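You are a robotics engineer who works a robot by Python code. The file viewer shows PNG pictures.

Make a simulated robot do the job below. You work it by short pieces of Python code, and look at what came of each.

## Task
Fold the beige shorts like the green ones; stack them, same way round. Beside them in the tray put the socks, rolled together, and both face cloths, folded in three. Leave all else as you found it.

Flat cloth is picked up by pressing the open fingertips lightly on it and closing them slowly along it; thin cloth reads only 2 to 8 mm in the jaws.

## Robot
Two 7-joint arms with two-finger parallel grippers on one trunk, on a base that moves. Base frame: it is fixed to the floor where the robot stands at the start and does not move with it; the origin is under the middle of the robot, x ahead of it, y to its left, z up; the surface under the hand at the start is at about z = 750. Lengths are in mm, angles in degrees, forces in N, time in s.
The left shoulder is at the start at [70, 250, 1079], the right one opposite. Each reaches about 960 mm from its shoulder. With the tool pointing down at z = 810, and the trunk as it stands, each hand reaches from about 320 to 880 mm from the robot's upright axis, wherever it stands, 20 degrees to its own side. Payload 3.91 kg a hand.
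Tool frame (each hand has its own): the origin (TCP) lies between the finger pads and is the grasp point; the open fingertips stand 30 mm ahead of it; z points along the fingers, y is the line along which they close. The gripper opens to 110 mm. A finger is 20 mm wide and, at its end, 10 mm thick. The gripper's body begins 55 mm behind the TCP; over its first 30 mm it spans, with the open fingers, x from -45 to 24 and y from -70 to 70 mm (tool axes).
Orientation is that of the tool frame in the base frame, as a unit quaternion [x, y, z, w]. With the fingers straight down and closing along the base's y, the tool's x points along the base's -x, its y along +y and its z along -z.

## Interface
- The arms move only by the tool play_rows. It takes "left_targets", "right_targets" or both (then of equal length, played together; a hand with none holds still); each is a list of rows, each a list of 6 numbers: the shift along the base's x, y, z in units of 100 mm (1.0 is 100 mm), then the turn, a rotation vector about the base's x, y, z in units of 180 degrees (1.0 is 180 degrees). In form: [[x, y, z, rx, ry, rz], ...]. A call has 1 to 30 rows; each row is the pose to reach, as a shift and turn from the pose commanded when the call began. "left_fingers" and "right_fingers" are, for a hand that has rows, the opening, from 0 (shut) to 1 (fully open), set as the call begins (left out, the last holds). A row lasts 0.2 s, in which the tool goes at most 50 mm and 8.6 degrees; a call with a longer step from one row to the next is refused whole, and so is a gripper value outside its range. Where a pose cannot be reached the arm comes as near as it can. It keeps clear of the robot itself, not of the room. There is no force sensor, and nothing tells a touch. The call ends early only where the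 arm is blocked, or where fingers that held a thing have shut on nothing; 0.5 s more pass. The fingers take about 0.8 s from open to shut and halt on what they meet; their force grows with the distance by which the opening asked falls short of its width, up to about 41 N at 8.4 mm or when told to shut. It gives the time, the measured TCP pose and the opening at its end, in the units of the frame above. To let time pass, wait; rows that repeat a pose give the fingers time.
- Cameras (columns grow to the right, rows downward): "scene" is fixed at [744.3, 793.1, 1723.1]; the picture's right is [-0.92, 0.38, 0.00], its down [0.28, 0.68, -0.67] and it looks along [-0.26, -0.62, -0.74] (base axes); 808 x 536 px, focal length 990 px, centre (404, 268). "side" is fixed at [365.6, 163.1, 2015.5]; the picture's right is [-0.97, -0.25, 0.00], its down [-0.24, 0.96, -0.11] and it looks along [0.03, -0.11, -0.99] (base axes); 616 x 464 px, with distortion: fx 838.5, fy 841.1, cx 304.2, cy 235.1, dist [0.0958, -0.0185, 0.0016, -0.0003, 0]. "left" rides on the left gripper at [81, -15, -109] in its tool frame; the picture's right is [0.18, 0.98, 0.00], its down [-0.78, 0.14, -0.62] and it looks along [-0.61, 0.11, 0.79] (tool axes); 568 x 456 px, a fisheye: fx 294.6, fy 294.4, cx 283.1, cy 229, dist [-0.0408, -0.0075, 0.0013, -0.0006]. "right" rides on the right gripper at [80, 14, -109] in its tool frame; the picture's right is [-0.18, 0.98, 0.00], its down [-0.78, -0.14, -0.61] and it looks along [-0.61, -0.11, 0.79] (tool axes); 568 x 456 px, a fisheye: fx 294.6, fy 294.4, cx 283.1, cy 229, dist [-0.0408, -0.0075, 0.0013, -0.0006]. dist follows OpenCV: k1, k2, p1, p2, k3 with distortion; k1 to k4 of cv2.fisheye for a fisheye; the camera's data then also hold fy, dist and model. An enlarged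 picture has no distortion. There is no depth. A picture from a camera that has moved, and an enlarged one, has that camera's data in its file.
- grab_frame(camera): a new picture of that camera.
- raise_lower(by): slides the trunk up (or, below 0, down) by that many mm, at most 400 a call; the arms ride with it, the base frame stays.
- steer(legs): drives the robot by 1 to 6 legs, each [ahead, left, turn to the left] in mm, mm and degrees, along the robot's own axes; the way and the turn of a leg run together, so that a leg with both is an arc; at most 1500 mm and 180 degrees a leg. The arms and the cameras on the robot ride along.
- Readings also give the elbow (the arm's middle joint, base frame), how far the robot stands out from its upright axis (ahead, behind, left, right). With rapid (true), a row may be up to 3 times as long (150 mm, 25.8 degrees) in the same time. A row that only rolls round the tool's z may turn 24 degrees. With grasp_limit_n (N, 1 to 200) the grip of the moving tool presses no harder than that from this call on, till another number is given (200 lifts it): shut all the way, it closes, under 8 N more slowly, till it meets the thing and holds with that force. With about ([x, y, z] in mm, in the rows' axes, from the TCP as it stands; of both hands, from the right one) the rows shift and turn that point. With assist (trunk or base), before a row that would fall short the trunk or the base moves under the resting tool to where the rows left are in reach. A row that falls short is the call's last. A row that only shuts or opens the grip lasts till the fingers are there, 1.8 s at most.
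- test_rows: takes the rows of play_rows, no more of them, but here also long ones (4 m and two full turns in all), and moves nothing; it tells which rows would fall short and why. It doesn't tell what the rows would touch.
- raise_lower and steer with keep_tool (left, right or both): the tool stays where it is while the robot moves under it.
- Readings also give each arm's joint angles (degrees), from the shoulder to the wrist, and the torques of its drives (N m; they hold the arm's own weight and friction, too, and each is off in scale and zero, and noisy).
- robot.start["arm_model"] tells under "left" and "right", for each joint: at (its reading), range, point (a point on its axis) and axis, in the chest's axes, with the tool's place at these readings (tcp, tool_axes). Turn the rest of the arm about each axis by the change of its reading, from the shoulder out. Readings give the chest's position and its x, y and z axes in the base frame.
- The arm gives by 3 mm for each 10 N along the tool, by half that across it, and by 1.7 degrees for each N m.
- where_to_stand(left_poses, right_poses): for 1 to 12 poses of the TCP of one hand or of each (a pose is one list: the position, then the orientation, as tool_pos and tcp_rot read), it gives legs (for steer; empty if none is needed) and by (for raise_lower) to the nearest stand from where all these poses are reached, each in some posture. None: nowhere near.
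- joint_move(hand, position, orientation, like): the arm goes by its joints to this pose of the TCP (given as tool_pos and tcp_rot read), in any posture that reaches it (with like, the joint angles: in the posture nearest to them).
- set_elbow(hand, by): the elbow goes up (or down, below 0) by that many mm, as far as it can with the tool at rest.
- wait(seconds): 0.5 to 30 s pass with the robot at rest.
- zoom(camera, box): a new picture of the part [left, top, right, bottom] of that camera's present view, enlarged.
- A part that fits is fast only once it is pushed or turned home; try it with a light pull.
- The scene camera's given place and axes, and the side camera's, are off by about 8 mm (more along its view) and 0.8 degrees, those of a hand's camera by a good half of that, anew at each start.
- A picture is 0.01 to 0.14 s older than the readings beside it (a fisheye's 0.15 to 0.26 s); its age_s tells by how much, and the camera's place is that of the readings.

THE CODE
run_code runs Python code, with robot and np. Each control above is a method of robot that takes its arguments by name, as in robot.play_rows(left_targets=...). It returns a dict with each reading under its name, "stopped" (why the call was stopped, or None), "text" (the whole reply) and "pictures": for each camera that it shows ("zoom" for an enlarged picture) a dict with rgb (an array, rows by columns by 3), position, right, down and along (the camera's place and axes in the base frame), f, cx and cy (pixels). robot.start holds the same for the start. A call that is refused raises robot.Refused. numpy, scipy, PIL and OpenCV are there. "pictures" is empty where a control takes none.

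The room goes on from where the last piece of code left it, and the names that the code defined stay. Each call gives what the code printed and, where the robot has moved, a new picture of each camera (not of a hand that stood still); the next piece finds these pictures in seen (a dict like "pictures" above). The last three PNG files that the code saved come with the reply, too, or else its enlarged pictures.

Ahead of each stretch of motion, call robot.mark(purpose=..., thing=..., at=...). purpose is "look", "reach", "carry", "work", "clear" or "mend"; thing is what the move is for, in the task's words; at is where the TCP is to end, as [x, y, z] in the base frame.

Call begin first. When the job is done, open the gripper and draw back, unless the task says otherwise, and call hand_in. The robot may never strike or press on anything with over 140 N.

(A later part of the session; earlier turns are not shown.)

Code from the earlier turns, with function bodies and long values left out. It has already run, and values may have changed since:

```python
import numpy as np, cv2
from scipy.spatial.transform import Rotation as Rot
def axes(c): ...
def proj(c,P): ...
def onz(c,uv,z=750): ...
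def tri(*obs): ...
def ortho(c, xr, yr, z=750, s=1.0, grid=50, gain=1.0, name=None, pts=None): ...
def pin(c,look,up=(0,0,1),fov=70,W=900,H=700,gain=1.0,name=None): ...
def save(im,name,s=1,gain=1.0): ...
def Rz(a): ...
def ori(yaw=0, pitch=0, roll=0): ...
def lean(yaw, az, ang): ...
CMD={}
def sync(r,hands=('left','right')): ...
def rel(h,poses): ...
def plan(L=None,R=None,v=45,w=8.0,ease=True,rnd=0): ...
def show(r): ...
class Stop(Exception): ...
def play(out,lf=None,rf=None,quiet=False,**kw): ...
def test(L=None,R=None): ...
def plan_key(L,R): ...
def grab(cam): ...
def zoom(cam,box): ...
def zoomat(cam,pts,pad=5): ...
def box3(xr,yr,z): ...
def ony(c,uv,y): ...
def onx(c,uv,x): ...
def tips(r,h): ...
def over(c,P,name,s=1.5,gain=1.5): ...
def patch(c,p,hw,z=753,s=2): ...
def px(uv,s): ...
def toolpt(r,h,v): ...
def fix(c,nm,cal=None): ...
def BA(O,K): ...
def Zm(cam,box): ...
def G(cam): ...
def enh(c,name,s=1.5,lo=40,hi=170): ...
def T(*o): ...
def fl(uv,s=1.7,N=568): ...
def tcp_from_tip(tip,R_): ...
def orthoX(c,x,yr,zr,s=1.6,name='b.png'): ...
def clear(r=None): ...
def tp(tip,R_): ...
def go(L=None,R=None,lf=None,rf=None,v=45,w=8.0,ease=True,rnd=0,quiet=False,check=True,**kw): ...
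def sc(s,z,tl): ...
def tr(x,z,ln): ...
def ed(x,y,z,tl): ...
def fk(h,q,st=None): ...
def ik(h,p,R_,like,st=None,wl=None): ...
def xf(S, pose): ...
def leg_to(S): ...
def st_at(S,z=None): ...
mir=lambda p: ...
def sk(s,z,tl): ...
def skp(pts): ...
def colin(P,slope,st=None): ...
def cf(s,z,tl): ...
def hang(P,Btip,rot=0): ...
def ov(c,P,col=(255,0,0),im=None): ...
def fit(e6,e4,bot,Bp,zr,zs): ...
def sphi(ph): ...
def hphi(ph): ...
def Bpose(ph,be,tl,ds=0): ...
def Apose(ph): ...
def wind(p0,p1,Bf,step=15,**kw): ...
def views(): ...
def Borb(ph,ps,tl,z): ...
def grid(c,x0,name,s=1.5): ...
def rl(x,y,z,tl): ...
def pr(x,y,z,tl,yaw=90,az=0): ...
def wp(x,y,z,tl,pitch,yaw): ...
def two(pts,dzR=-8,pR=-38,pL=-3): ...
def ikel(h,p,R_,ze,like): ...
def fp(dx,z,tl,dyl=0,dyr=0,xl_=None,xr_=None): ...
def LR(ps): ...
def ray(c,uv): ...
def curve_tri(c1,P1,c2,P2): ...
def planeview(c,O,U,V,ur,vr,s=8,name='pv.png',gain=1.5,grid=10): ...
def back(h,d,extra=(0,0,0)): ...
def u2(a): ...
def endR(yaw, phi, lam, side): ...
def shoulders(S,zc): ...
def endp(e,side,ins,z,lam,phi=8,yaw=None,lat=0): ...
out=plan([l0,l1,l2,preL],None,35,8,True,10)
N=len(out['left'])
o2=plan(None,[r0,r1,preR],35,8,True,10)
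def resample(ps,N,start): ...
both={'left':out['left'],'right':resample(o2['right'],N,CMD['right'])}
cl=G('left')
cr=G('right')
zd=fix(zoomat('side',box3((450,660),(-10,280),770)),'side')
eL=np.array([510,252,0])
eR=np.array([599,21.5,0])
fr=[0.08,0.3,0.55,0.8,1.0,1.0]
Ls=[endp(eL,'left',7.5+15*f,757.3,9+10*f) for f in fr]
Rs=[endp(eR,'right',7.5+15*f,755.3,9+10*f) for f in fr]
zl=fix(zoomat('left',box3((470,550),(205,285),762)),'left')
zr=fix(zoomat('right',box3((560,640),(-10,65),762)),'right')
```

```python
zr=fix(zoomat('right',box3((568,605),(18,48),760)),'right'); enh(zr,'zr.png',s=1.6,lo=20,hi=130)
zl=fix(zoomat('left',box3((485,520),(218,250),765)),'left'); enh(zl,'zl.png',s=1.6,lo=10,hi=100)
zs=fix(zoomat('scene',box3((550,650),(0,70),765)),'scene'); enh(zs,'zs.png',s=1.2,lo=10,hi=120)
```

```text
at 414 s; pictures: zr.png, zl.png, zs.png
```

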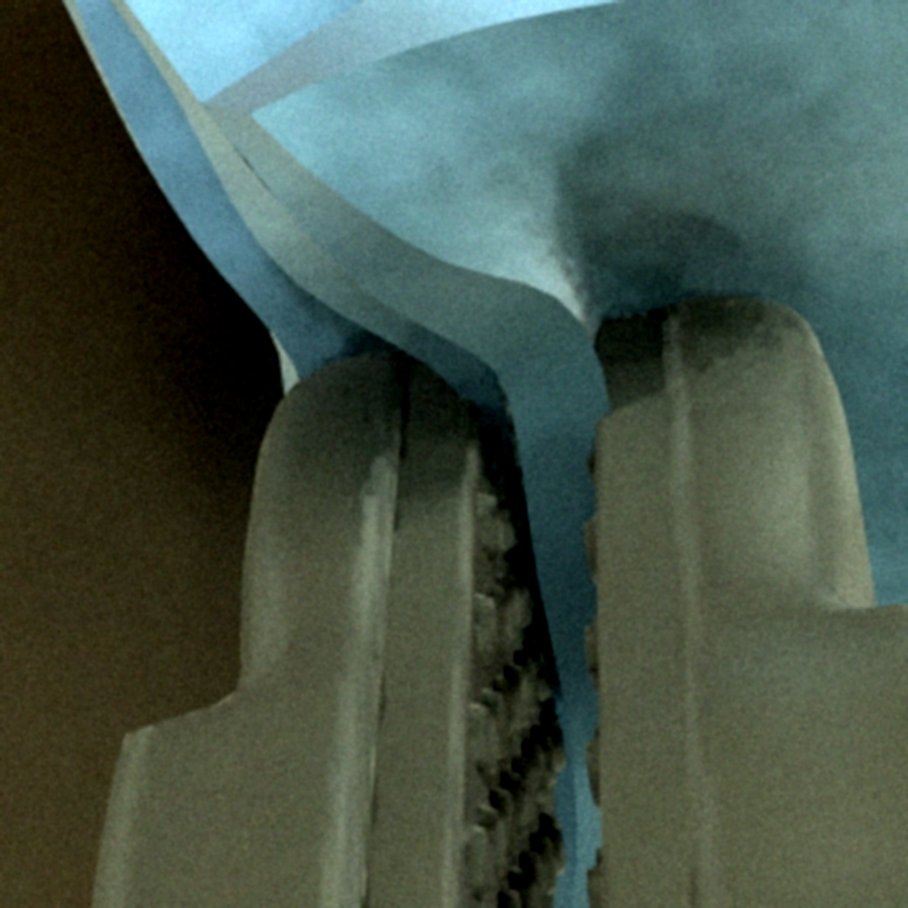

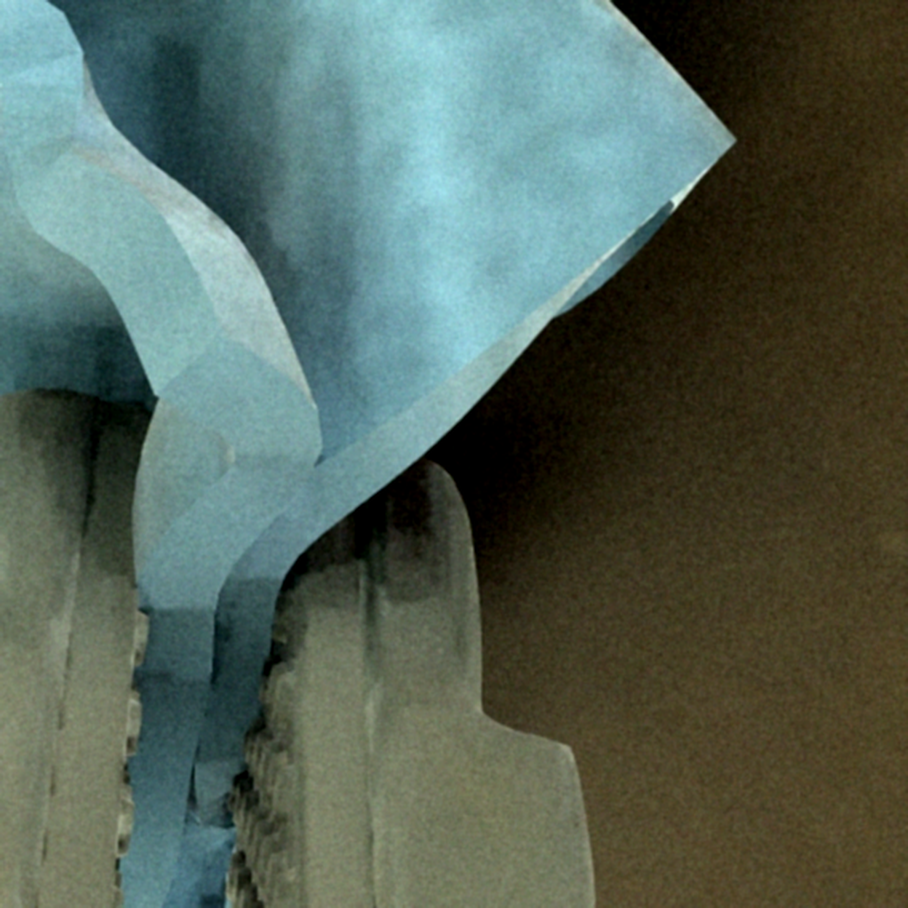

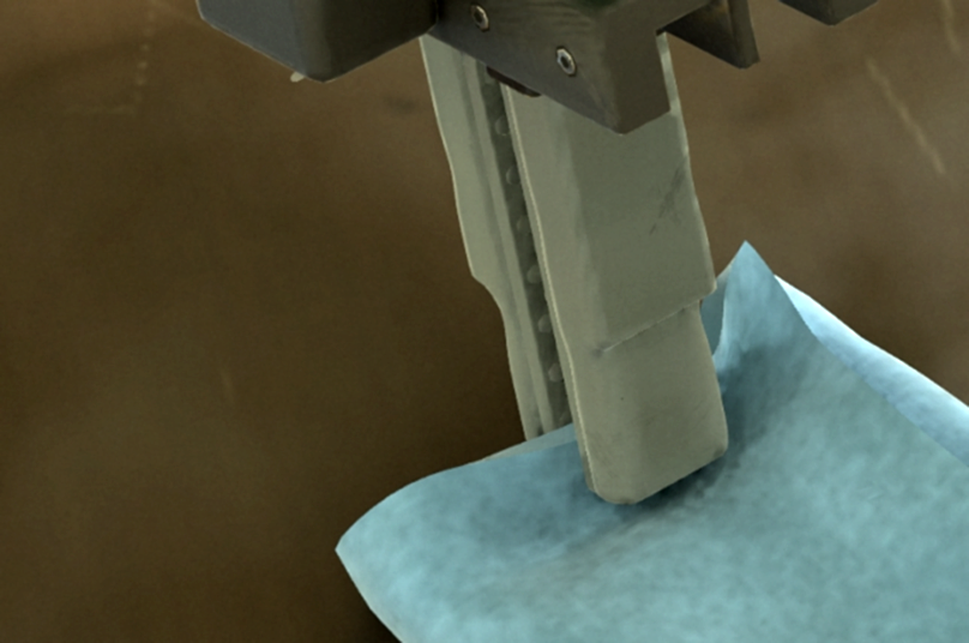

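```python
robot.mark(purpose='carry',thing='blue face cloth',at=[511,239,816])
try:
    r=go(L=[endp(eL,'left',22.5,788,19)],R=[endp(eR,'right',22.5,788,19)],v=10)
except Stop as e: print(e)
zr=fix(zoomat('right',box3((555,640),(5,60),778)),'right'); save(zr,'zr.png',gain=1.6,s=1.3)
zl=fix(zoomat('left',box3((470,550),(205,270),778)),'left'); save(zl,'zl.png',gain=1.7,s=1.3)
zs=fix(zoomat('scene',box3((460,650),(0,270),780)),'scene'); save(zs,'zs.png',gain=1.5,s=1.2)
```

```text
left [511.1 238.5 815.9] err [ 0.2 -0.  -0.2] 0.2 w 6.9 q [41, 40, -87, 124, 26, -75, 124] elb [502, 652, 1030]
right [590.1  31.8 816.2] err [-0.2 -0.   0.1] 0.2 w 4.1 q [75, 32, -111, 96, 88, -46, 26] elb [384, -292, 1171]
t 415.8 base [107.5, 246.8, -14.9] chest z 1268.6 stopped None
at 416 s; pictures: scene, right, left, side, zr.png, zl.png, zs.png
```

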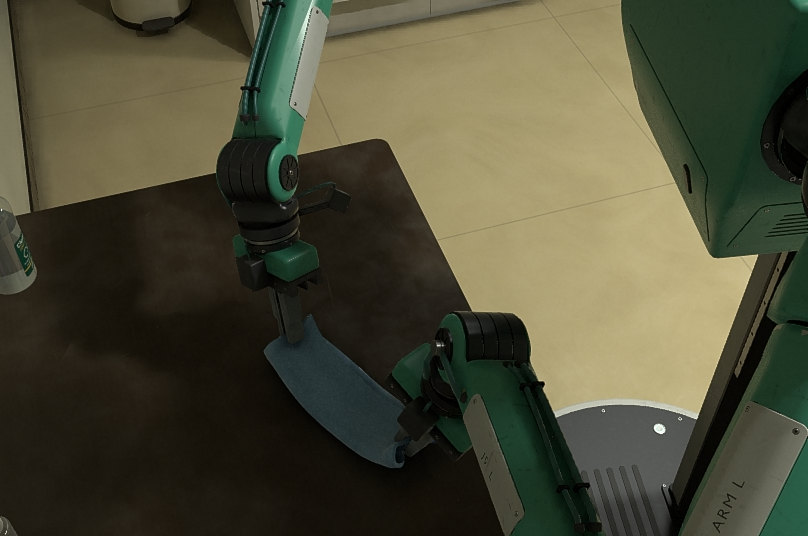

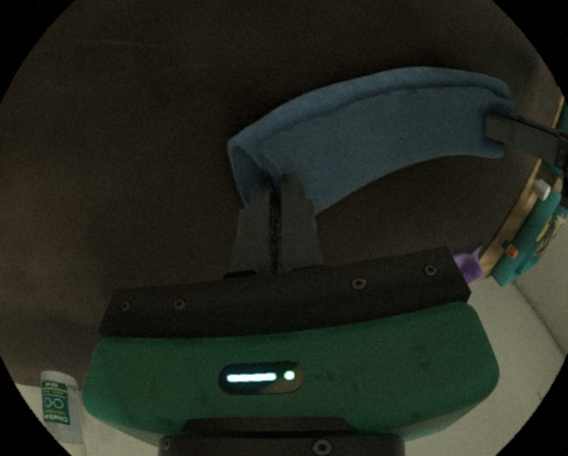

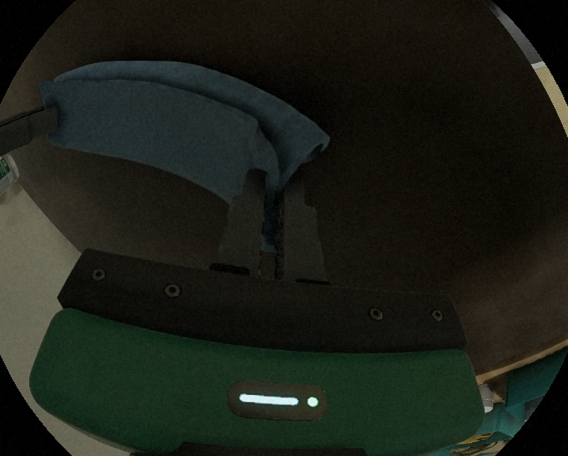

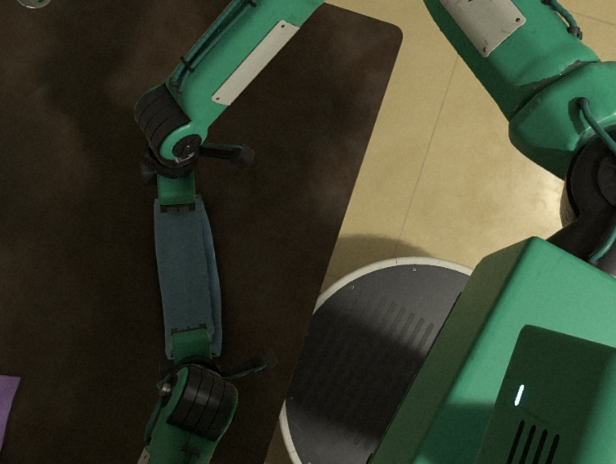

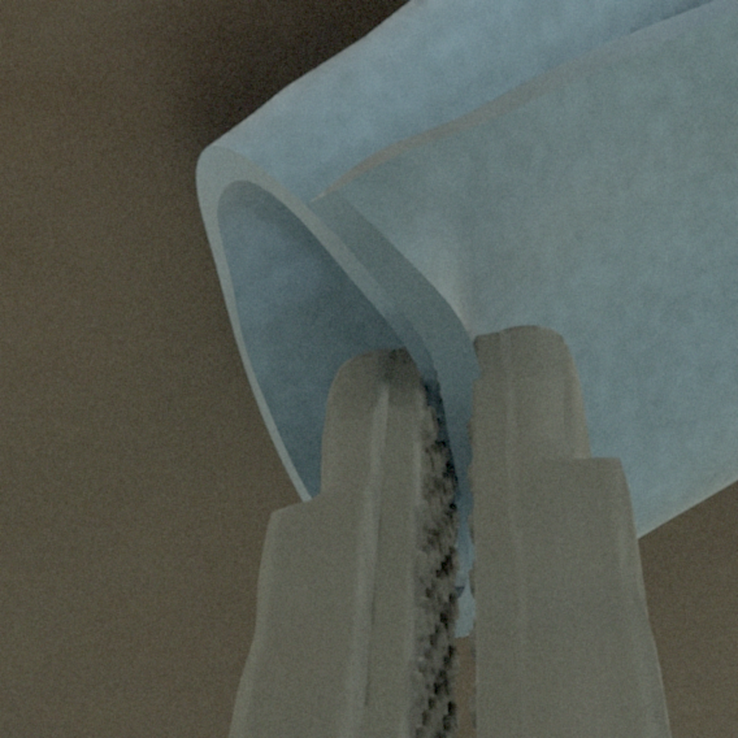

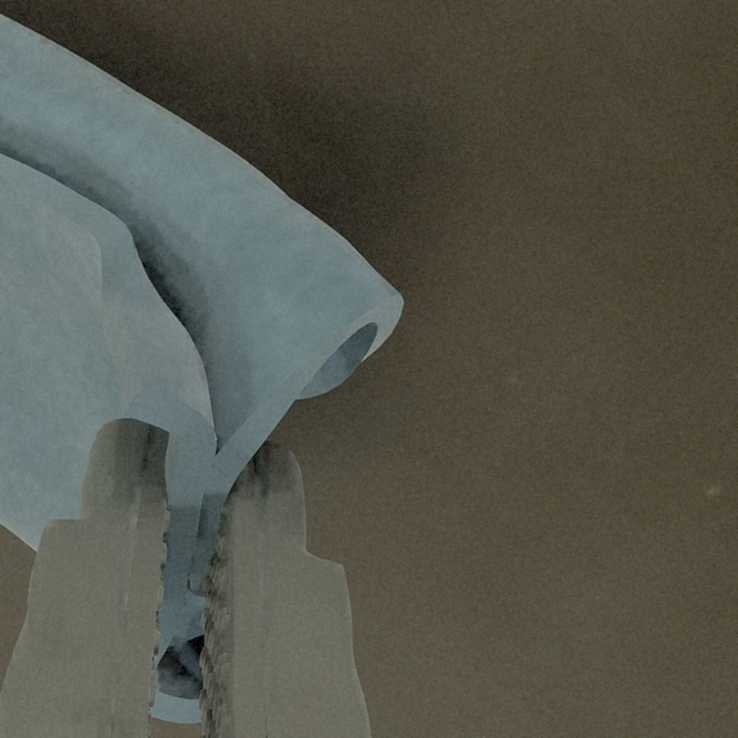

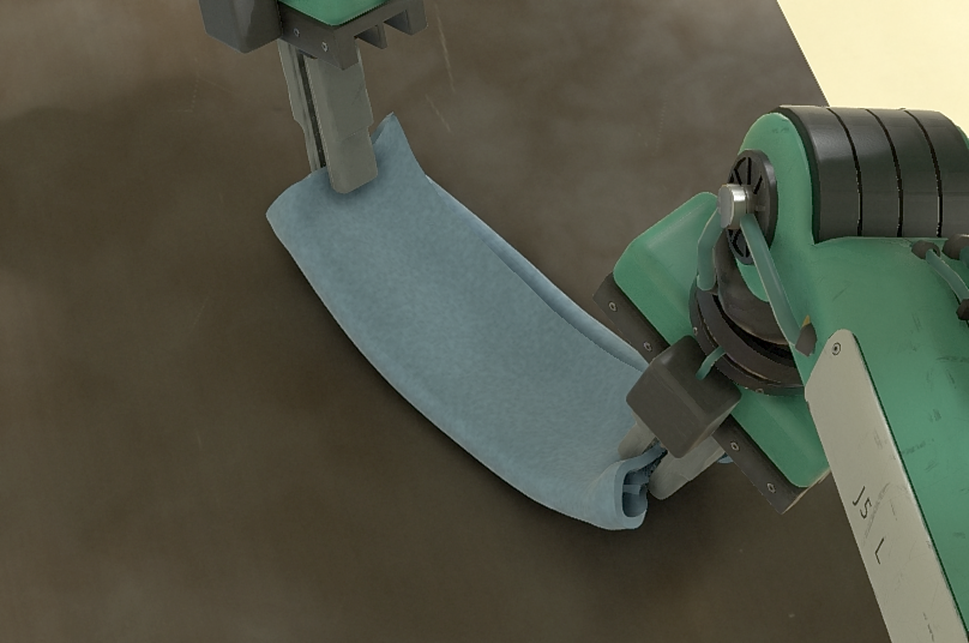

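```python
S=(150,288,56)
TL=np.array([651,805.,0]); TR=TL+198*u2(-4)
def fin(z,d=(0,0,0),ll=10,lr=3,pl=14,pr_=16,sp=0):
    d=np.array(d,float)
    return tp(TL+d-sp*u2(-4)+[0,0,z],endR(86,pl,ll,'left')),tp(TR+d+sp*u2(-4)+[0,0,z],endR(86,pr_,lr,'right'))
cL,cR=[xf(S,p) for p in fin(930,-160*u2(56),12,6,12,13)]
print(cL[0],cR[0])
def tipof(p): return p[0]+p[1].apply([0,0,30])
def mixp(a,b,f,dz=0):
    from scipy.spatial.transform import Slerp
    R_=Slerp([0,1],Rot.concatenate([a[1],b[1]]))([f])[0]; return tp(tipof(a)*(1-f)+tipof(b)*f+[0,0,dz],R_)
mL,mR=mixp(CMD['left'],cL,0.12,45),mixp(CMD['right'],cR,0.12,45)
print(np.linalg.norm(tipof(CMD['left'])-tipof(CMD['right'])),np.linalg.norm(tipof(cL)-tipof(cR)))
robot.mark(purpose='carry',thing='blue face cloth',at=list(np.round(cL[0])))
r=go(L=[mL,cL],R=[mR,cR],v=28,w=5,rnd=30)
clear()
print(leg_to(S))
```

```text
[597.74323993 -12.04096585 958.70318186] [ 651.21491929 -212.17809255  959.07097091]
202.09211296770232 198.0
left [597.2 -12.9 958.6] err [-0.5 -0.9 -0.1] 0.1 w 6.7 q [63, 3, -79, 93, 47, -94, 114] elb [586, 381, 1088]
right [ 650.6 -212.6  959.3] err [-0.6 -0.4  0.2] 0.1 w 3.9 q [90, 52, -108, 93, 93, -58, 10] elb [285, -376, 1261]
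t 418.9 base [107.5, 246.8, -14.9] chest z 1266.1 stopped None
[('left', 'lid', 270, 'shelf', 513), ('right', 'lid', 713, 'shelf', 997)]
[57.880651312025186, 25.239536225711603, 70.9]
at 419 s; pictures: scene, right, left, side
```

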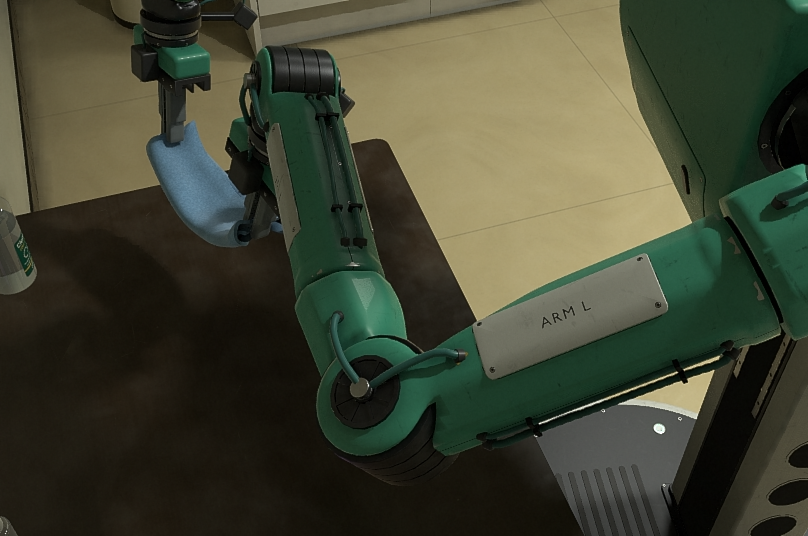

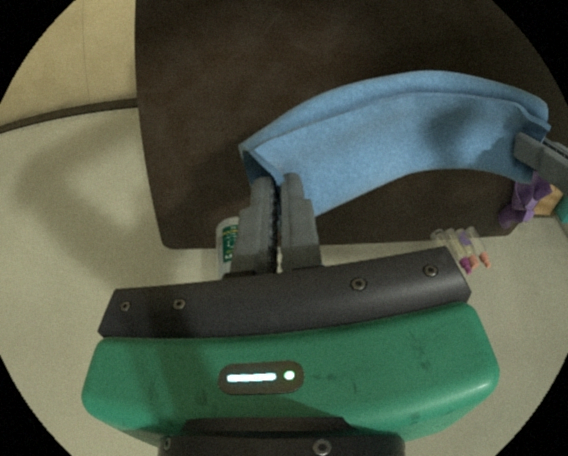

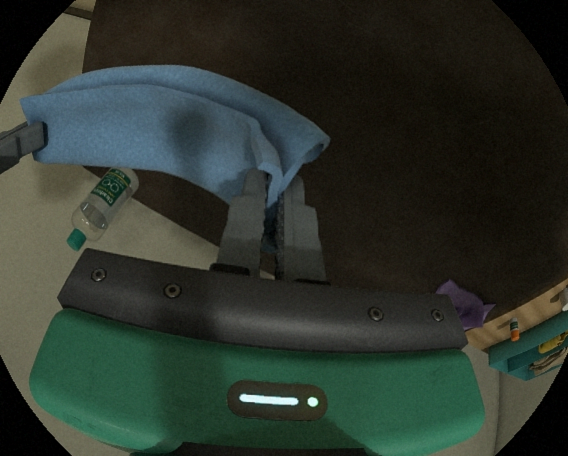

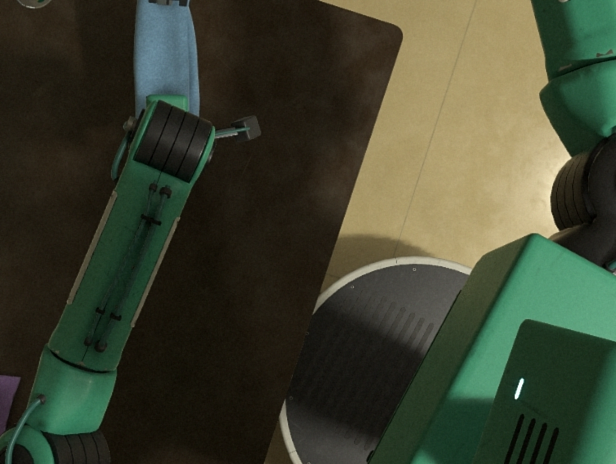

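```python
robot.mark(purpose='carry',thing='blue face cloth',at=[558,667,959])
r=robot.set_elbow(hand='left',by=220); sync(r); print(r['left_elbow'],r['left_joint angles'],r['left_gripper_width'],r['right_gripper_width'])
if r['left_elbow'][2]>1220:
    r=robot.steer(legs=[leg_to(S)]); sync(r); print(r['stopped'],r['robot x, y, heading'],r['left_tool_pos'],r['right_tool_pos'],r['left_elbow'],r['left_gripper_width'],r['right_gripper_width'])
    clear()
```

```text
[614.0, 337.0, 1315.9] [98.1, -2.1, -118.0, 92.8, 78.0, -59.0, 132.0] 6.7 3.9
None [152.6, 287.7, 54.7] [566.3, 653.7, 958.6] [772.2, 633.3, 958.2] [243.9, 792.0, 1316.0] 6.6 3.9
[('left', 'lid', 208, 'shelf', 191), ('right', 'lid', 443, 'shelf', 587)]
at 425 s; pictures: scene, right, left, side
```

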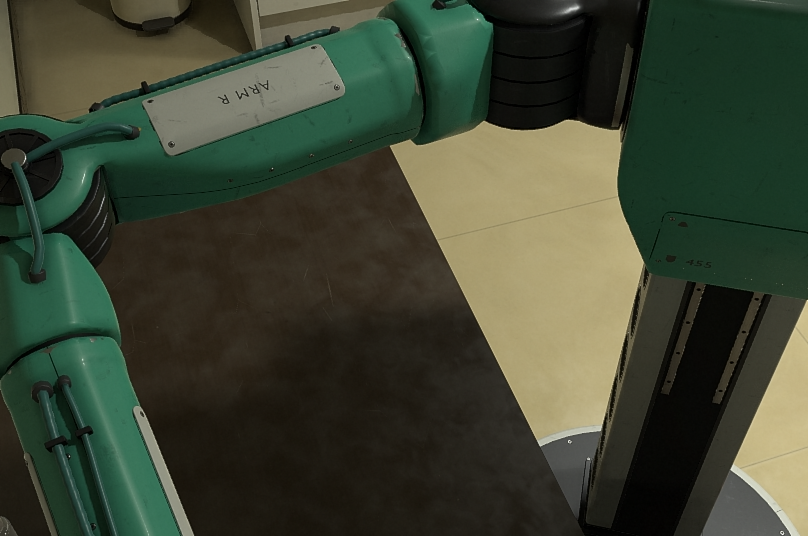

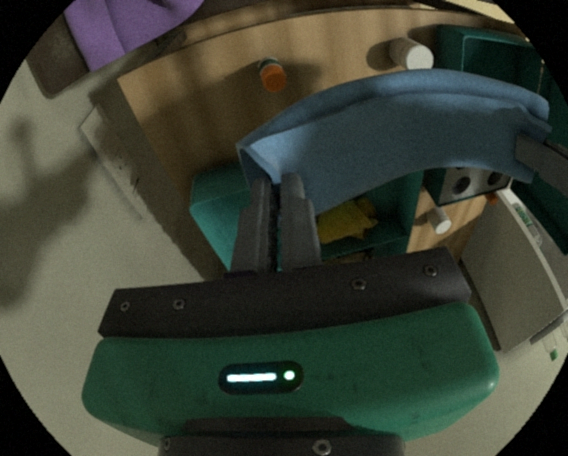

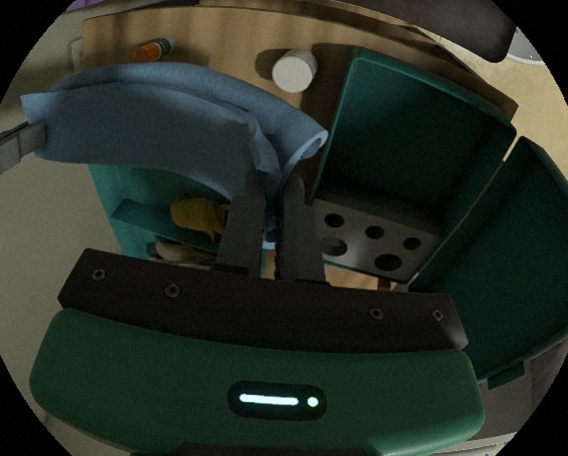

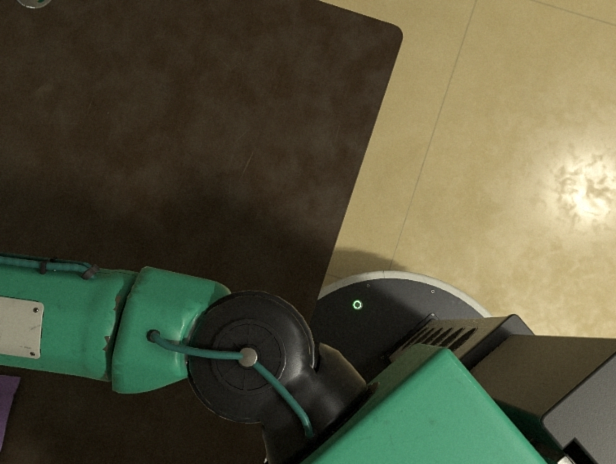

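```python
aL,aR=fin(925)
robot.mark(purpose='carry',thing='blue face cloth',at=list(np.round(aL[0])))
r=go(L=[aL],R=[aR],v=26,w=5)
clear()
cl=G('left'); cr=G('right')
ortho(cl,(560,940),(680,980),z=808,s=2.6,grid=50,name='o2.png',gain=1.7); ortho(cr,(560,940),(680,980),z=808,s=2.6,grid=50,name='o3.png',gain=1.7)
```

```text
left [644.8 798.8 954.2] err [-0.7  0.7  0.5] 0.4 w 6.6 q [91, -5, -116, 62, 87, -60, 103] elb [259, 783, 1271]
right [848.3 784.1 953.9] err [-1.1  1.3  0.1] 0.1 w 3.9 q [84, 30, -102, 53, 101, -60, -10] elb [751, 381, 1231]
t 427.6 base [152.6, 287.7, 54.7] chest z 1270.1 stopped None
[('left', 'lid', 221, 'shelf', 197), ('right', 'lid', 463, 'shelf', 562)]
at 428 s; pictures: scene, right, left, side, o2.png, o3.png
```

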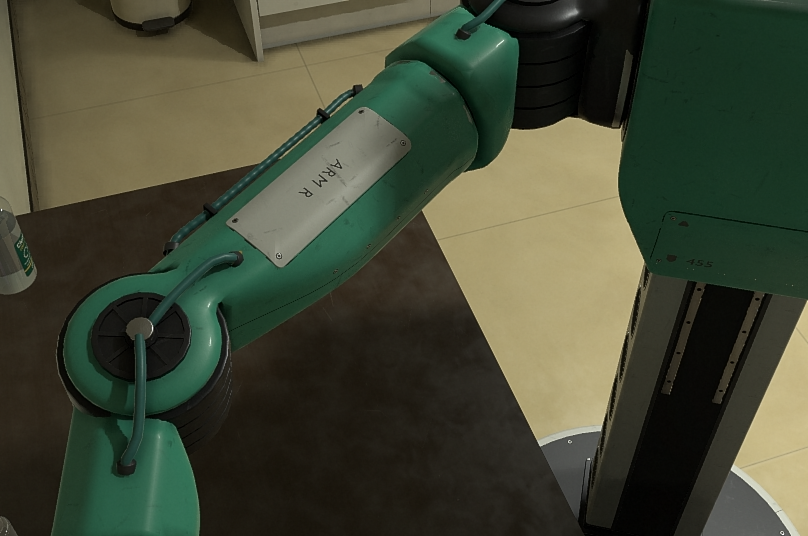

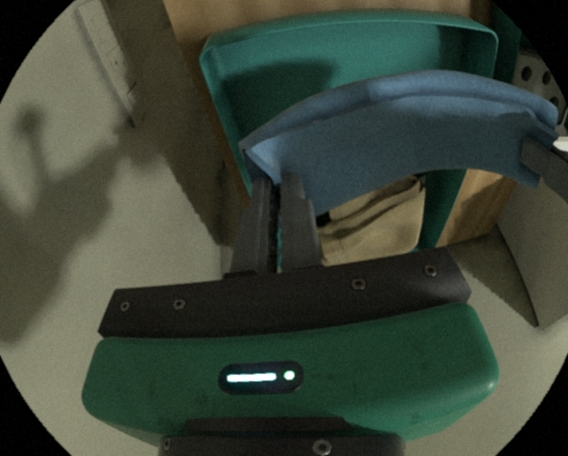

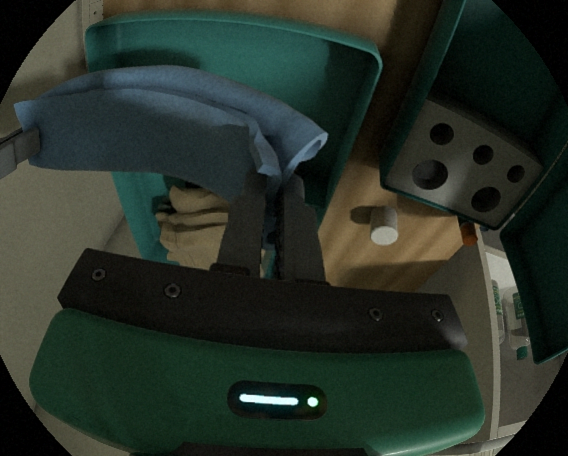

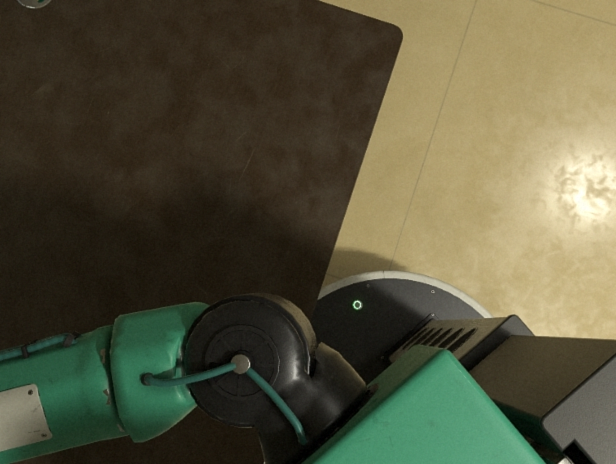

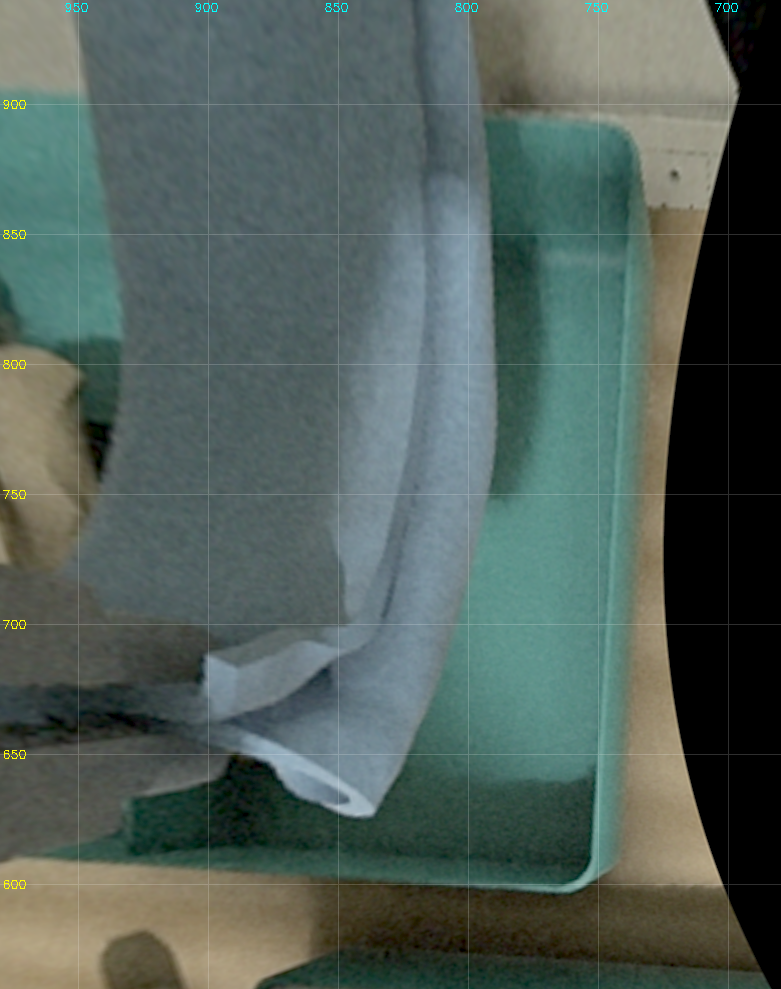

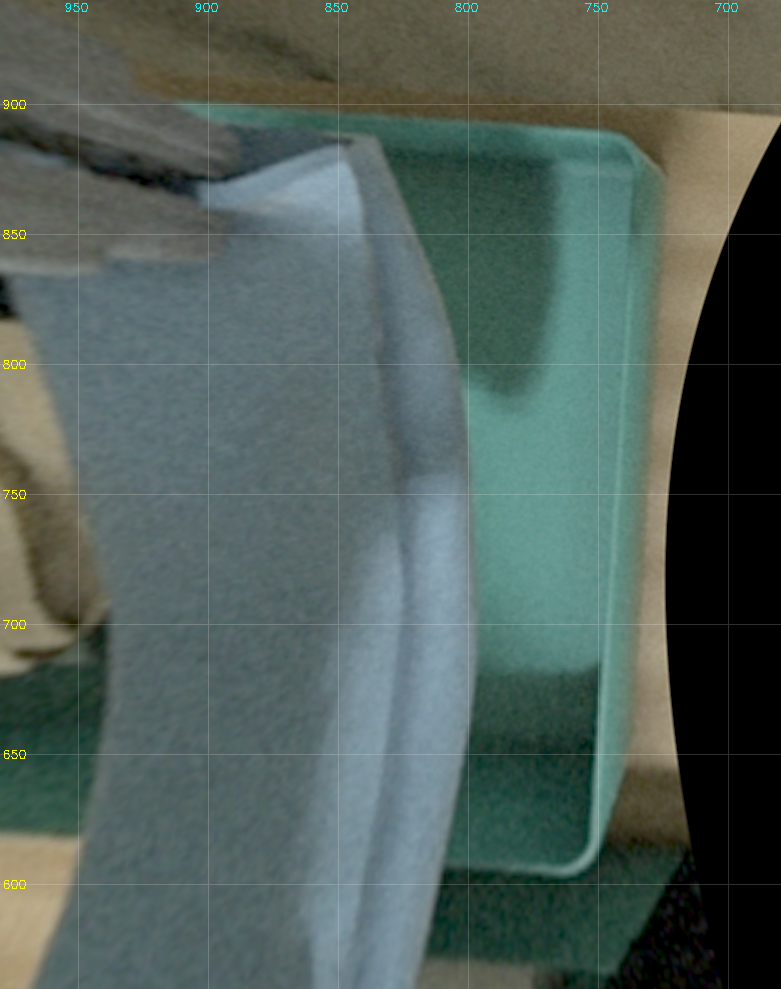

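```python
print(cl['position'],cr['position'])
ortho(cl,(600,900),(720,880),z=895,s=3,grid=25,name='o2.png',gain=1.5); ortho(cr,(600,900),(720,880),z=895,s=3,grid=25,name='o3.png',gain=1.5)
t=test(L=[fin(845)[0]],R=[fin(845)[1]])
```

```text
[ 631.88936305  701.21993577 1037.13071627] [ 827.95028483  676.10088817 1037.36651813]
every row is in reach
at 428 s; pictures: scene, side, o2.png, o3.png
```

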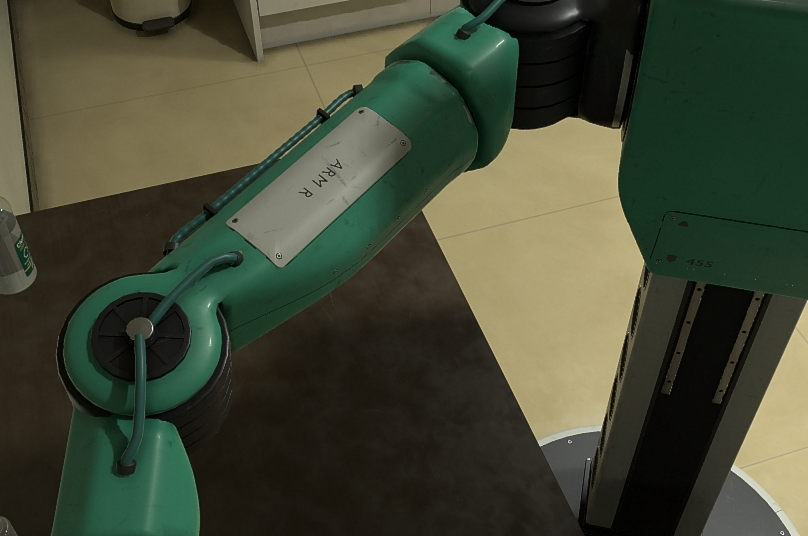

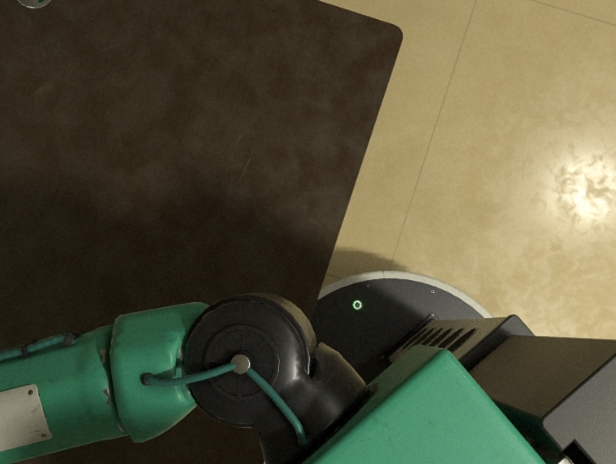

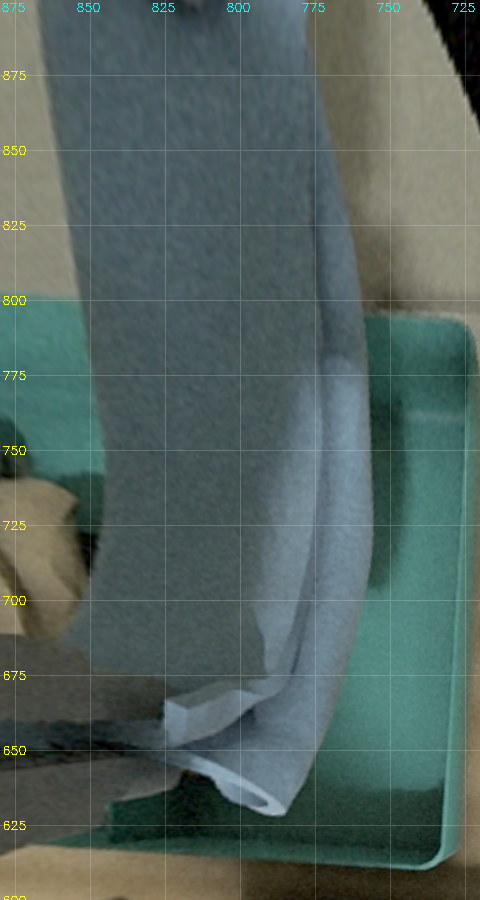

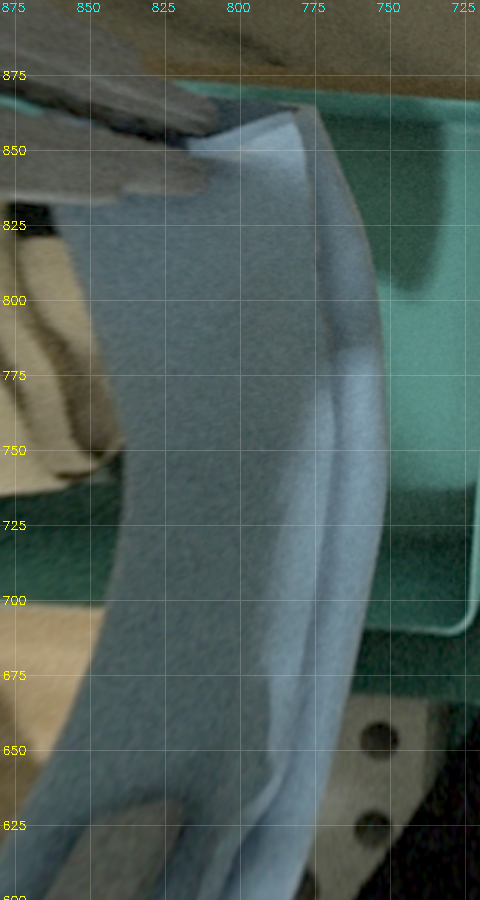

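```python
robot.mark(purpose='carry',thing='blue face cloth',at=[643,796,805])
r=robot.raise_lower(by=-85); sync(r); print(r['stopped'],r['left_tool_pos'],r['right_tool_pos'],r['left_elbow'],r['left_gripper_width'],r['right_gripper_width'])
clear()
cl=G('left'); cr=G('right')
ortho(cl,(580,920),(710,900),z=808,s=2.8,grid=25,name='o2.png',gain=1.7); ortho(cr,(580,920),(710,900),z=808,s=2.8,grid=25,name='o3.png',gain=1.7)
```

```text
None [644.2, 799.2, 870.3] [848.0, 783.7, 870.3] [260.0, 782.1, 1189.1] 6.6 3.9
[('left', 'lid', 144, 'shelf', 198), ('right', 'lid', 421, 'shelf', 562)]
at 430 s; pictures: scene, right, left, side, o2.png, o3.png
```

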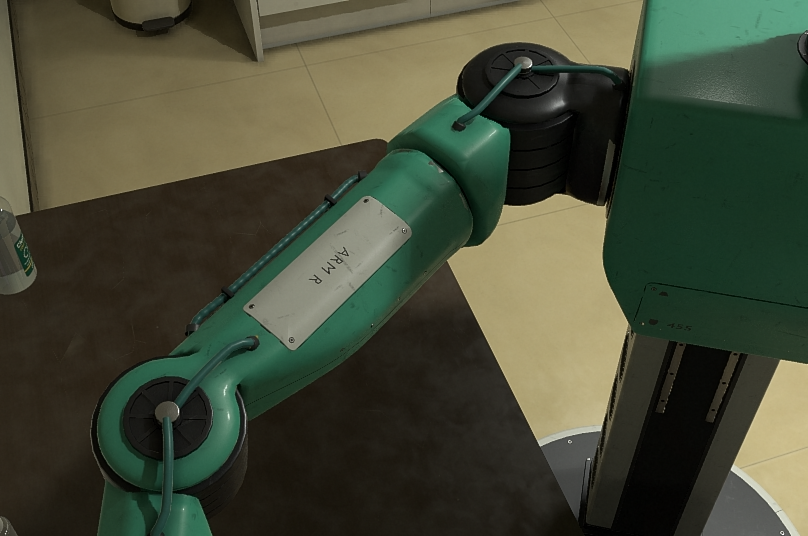

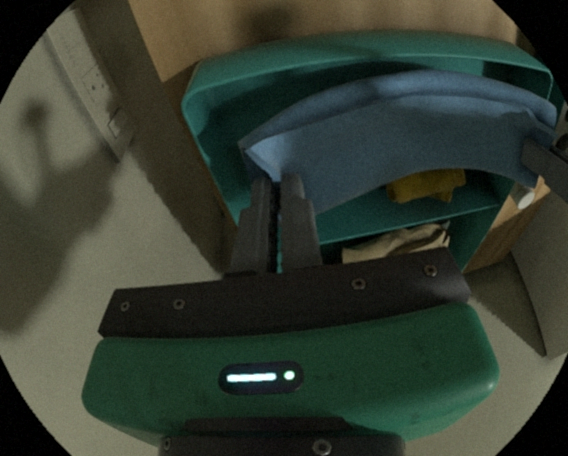

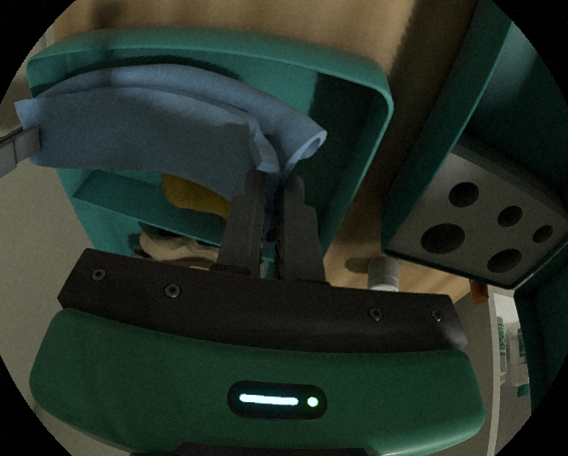

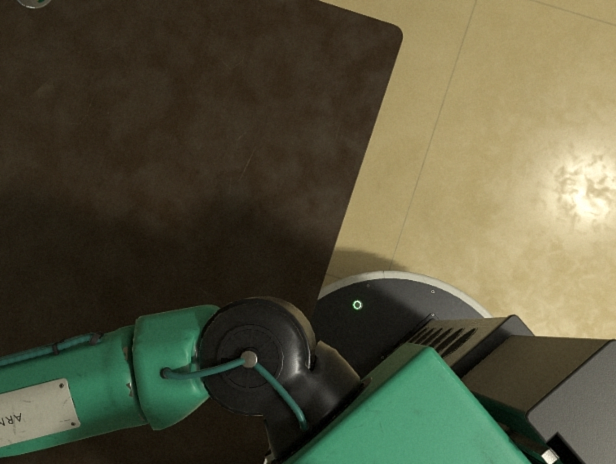

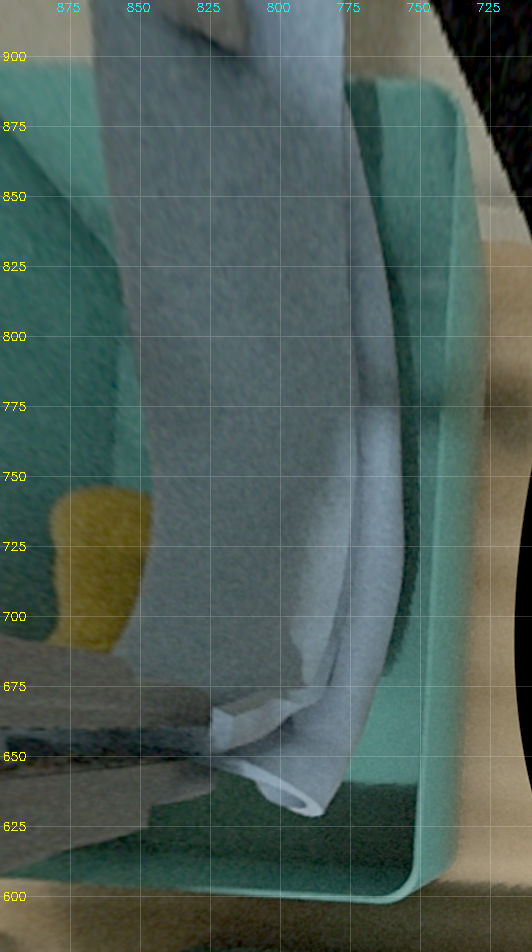

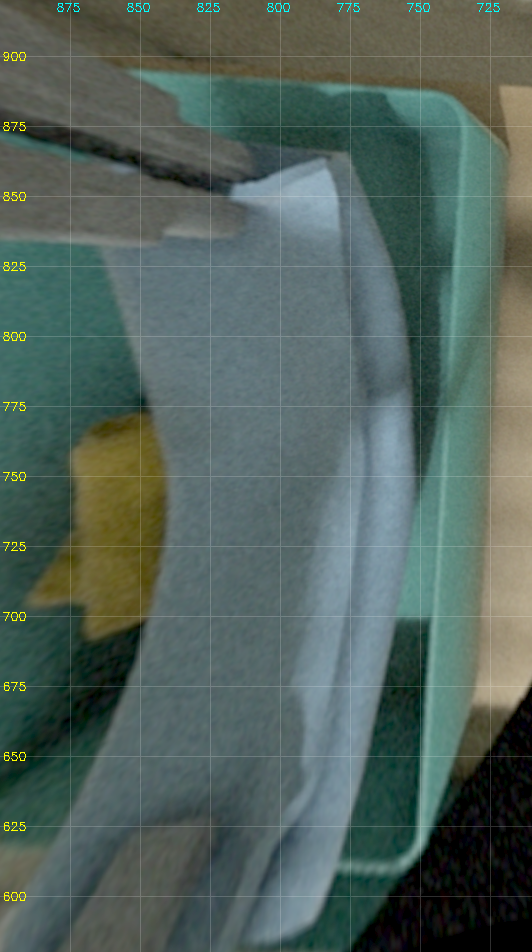

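```python
d=(-2.5,-3,0)
ps=[fin(815,d),fin(790,d,sp=1),fin(773,d,sp=2.5)]
r=go(**LR(ps),v=14,w=4)
clear()
zl=fix(zoomat('left',box3((605,720),(745,860),770)),'left'); save(zl,'zl.png',gain=1.8,s=1.3)
zr=fix(zoomat('right',box3((780,895),(735,850),770)),'right'); save(zr,'zr.png',gain=1.8,s=1.3)
```

```text
left [640.8 795.3 800.5] err [ 0.3  0.  -1.2] 0.3 w 6.6 q [86, -7, -119, 57, 85, -56, 104] elb [269, 771, 1146]
right [849.6 779.7 801. ] err [ 0.2  0.  -0.8] 0.3 w 3.9 q [79, 28, -102, 48, 102, -55, -14] elb [740, 391, 1110]
t 431.3 base [152.7, 287.7, 54.7] chest z 1183.0 stopped None
[('left', 'lid', 96, 'shelf', 209), ('right', 'lid', 407, 'shelf', 565)]
at 431 s; pictures: scene, right, left, side, zl.png, zr.png
```

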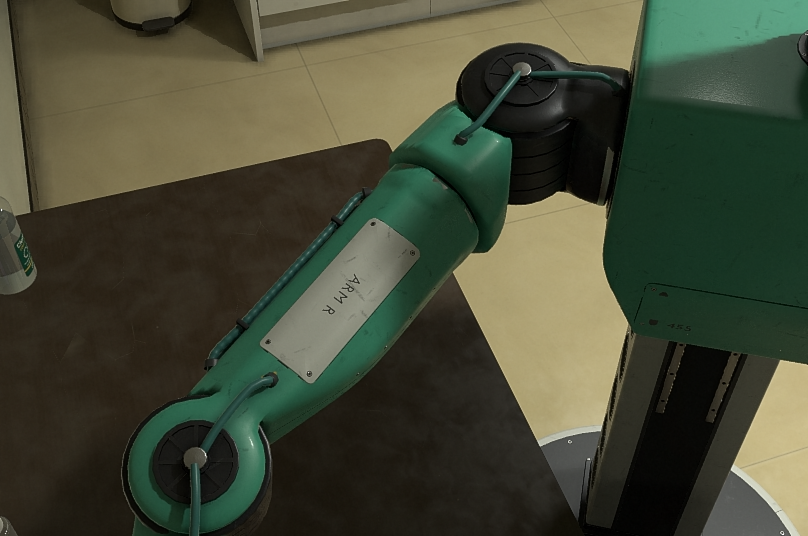

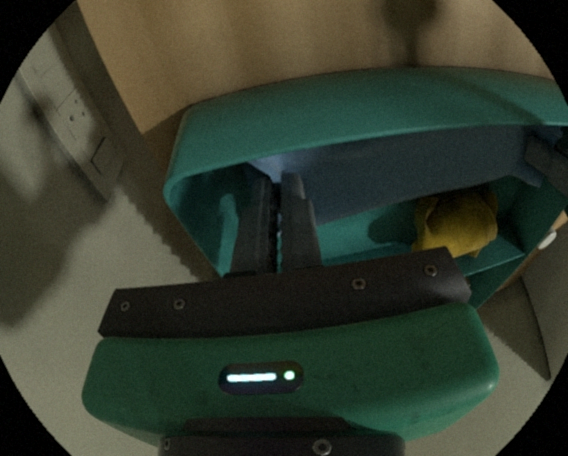

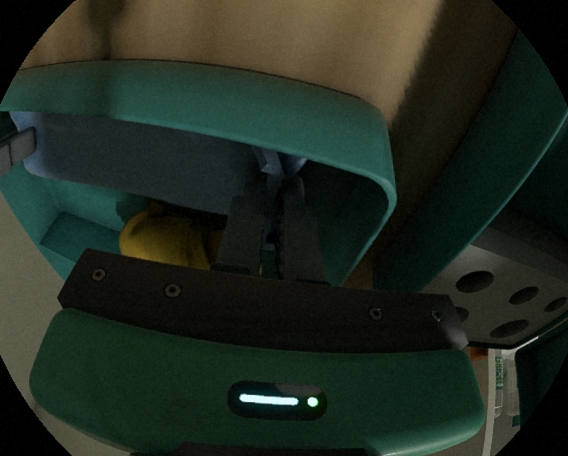

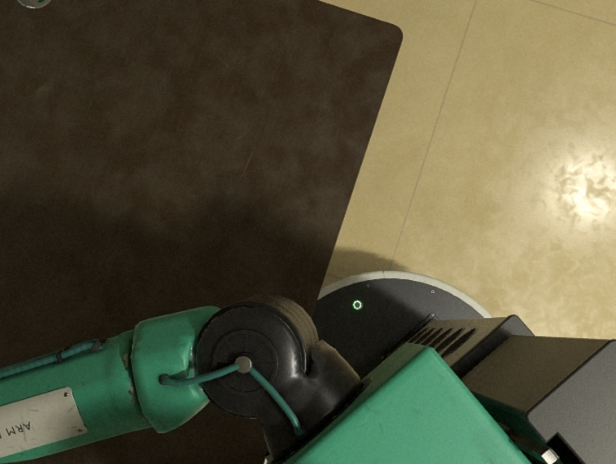

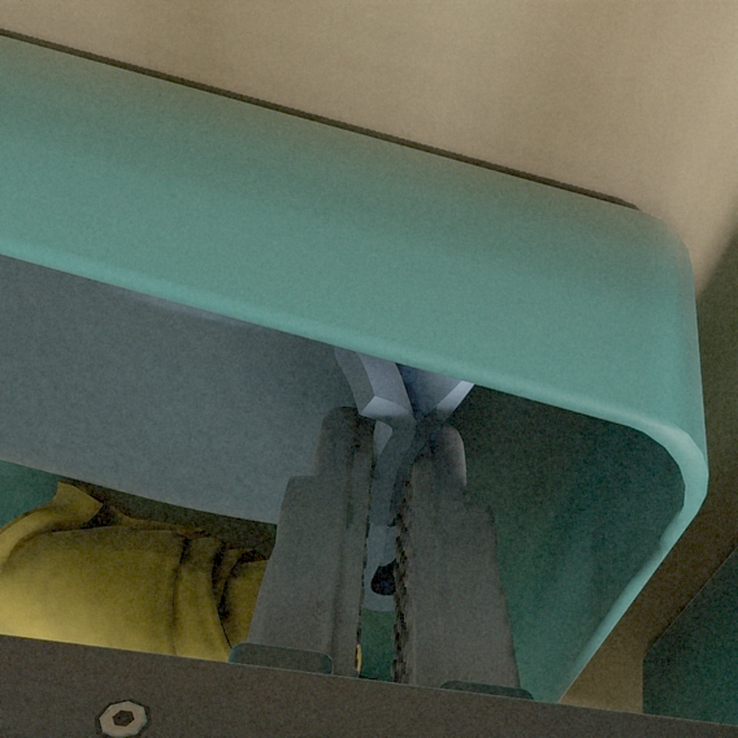

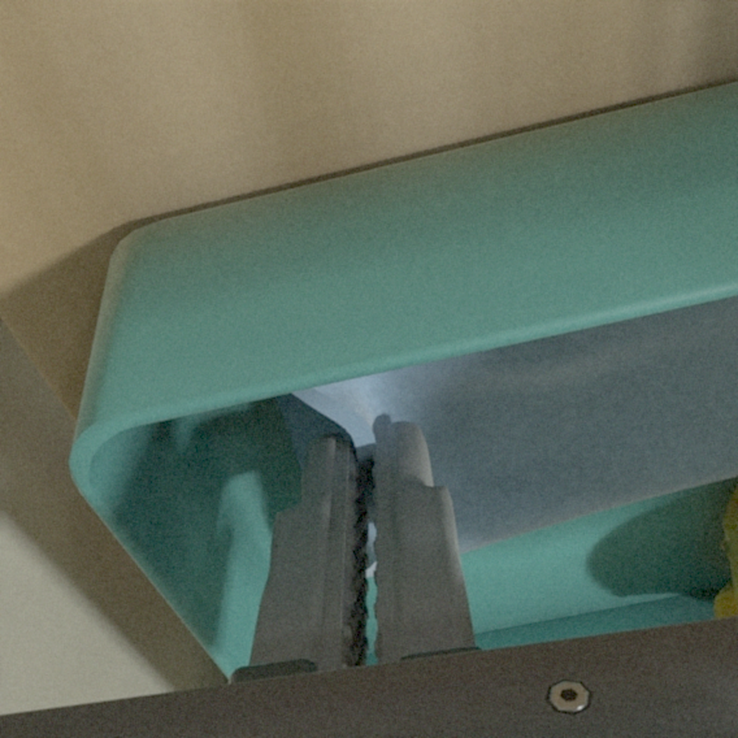

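```python
robot.mark(purpose='clear',thing='blue face cloth',at=[641,795,890])
zs_=[773,774,776,780,788,800,820,845,862]
ps=[fin(z,d,sp=2.5,ll=10-min(4,(z-773)/5)) for z in zs_]
r=play({'left':[p[0] for p in ps],'right':[p[1] for p in ps]},lf=0.28,rf=0.26,grasp_limit_n=200)
clear()
cl=G('left'); cr=G('right')
zl=fix(zoomat('left',box3((605,760),(745,860),770)),'left'); save(zl,'zl.png',gain=1.8,s=1.3)
zr=fix(zoomat('right',box3((740,895),(735,850),770)),'right'); save(zr,'zr.png',gain=1.8,s=1.3)
```

```text
left [642.6 794.5 889.7] err [ 0.1 -0.6 -1.2] 0.3 w 30.7 q [94, -6, -116, 60, 91, -65, 100] elb [268, 774, 1201]
right [849.5 779.2 889.8] err [ 0.1 -0.5 -1. ] 0.4 w 28.8 q [86, 31, -102, 54, 102, -62, -10] elb [755, 376, 1159]
t 433.8 base [152.6, 287.7, 54.7] chest z 1185.1 stopped None
[('left', 'lid', 163, 'shelf', 206), ('right', 'lid', 426, 'shelf', 566)]
at 434 s; pictures: scene, right, left, side, zl.png, zr.png
```

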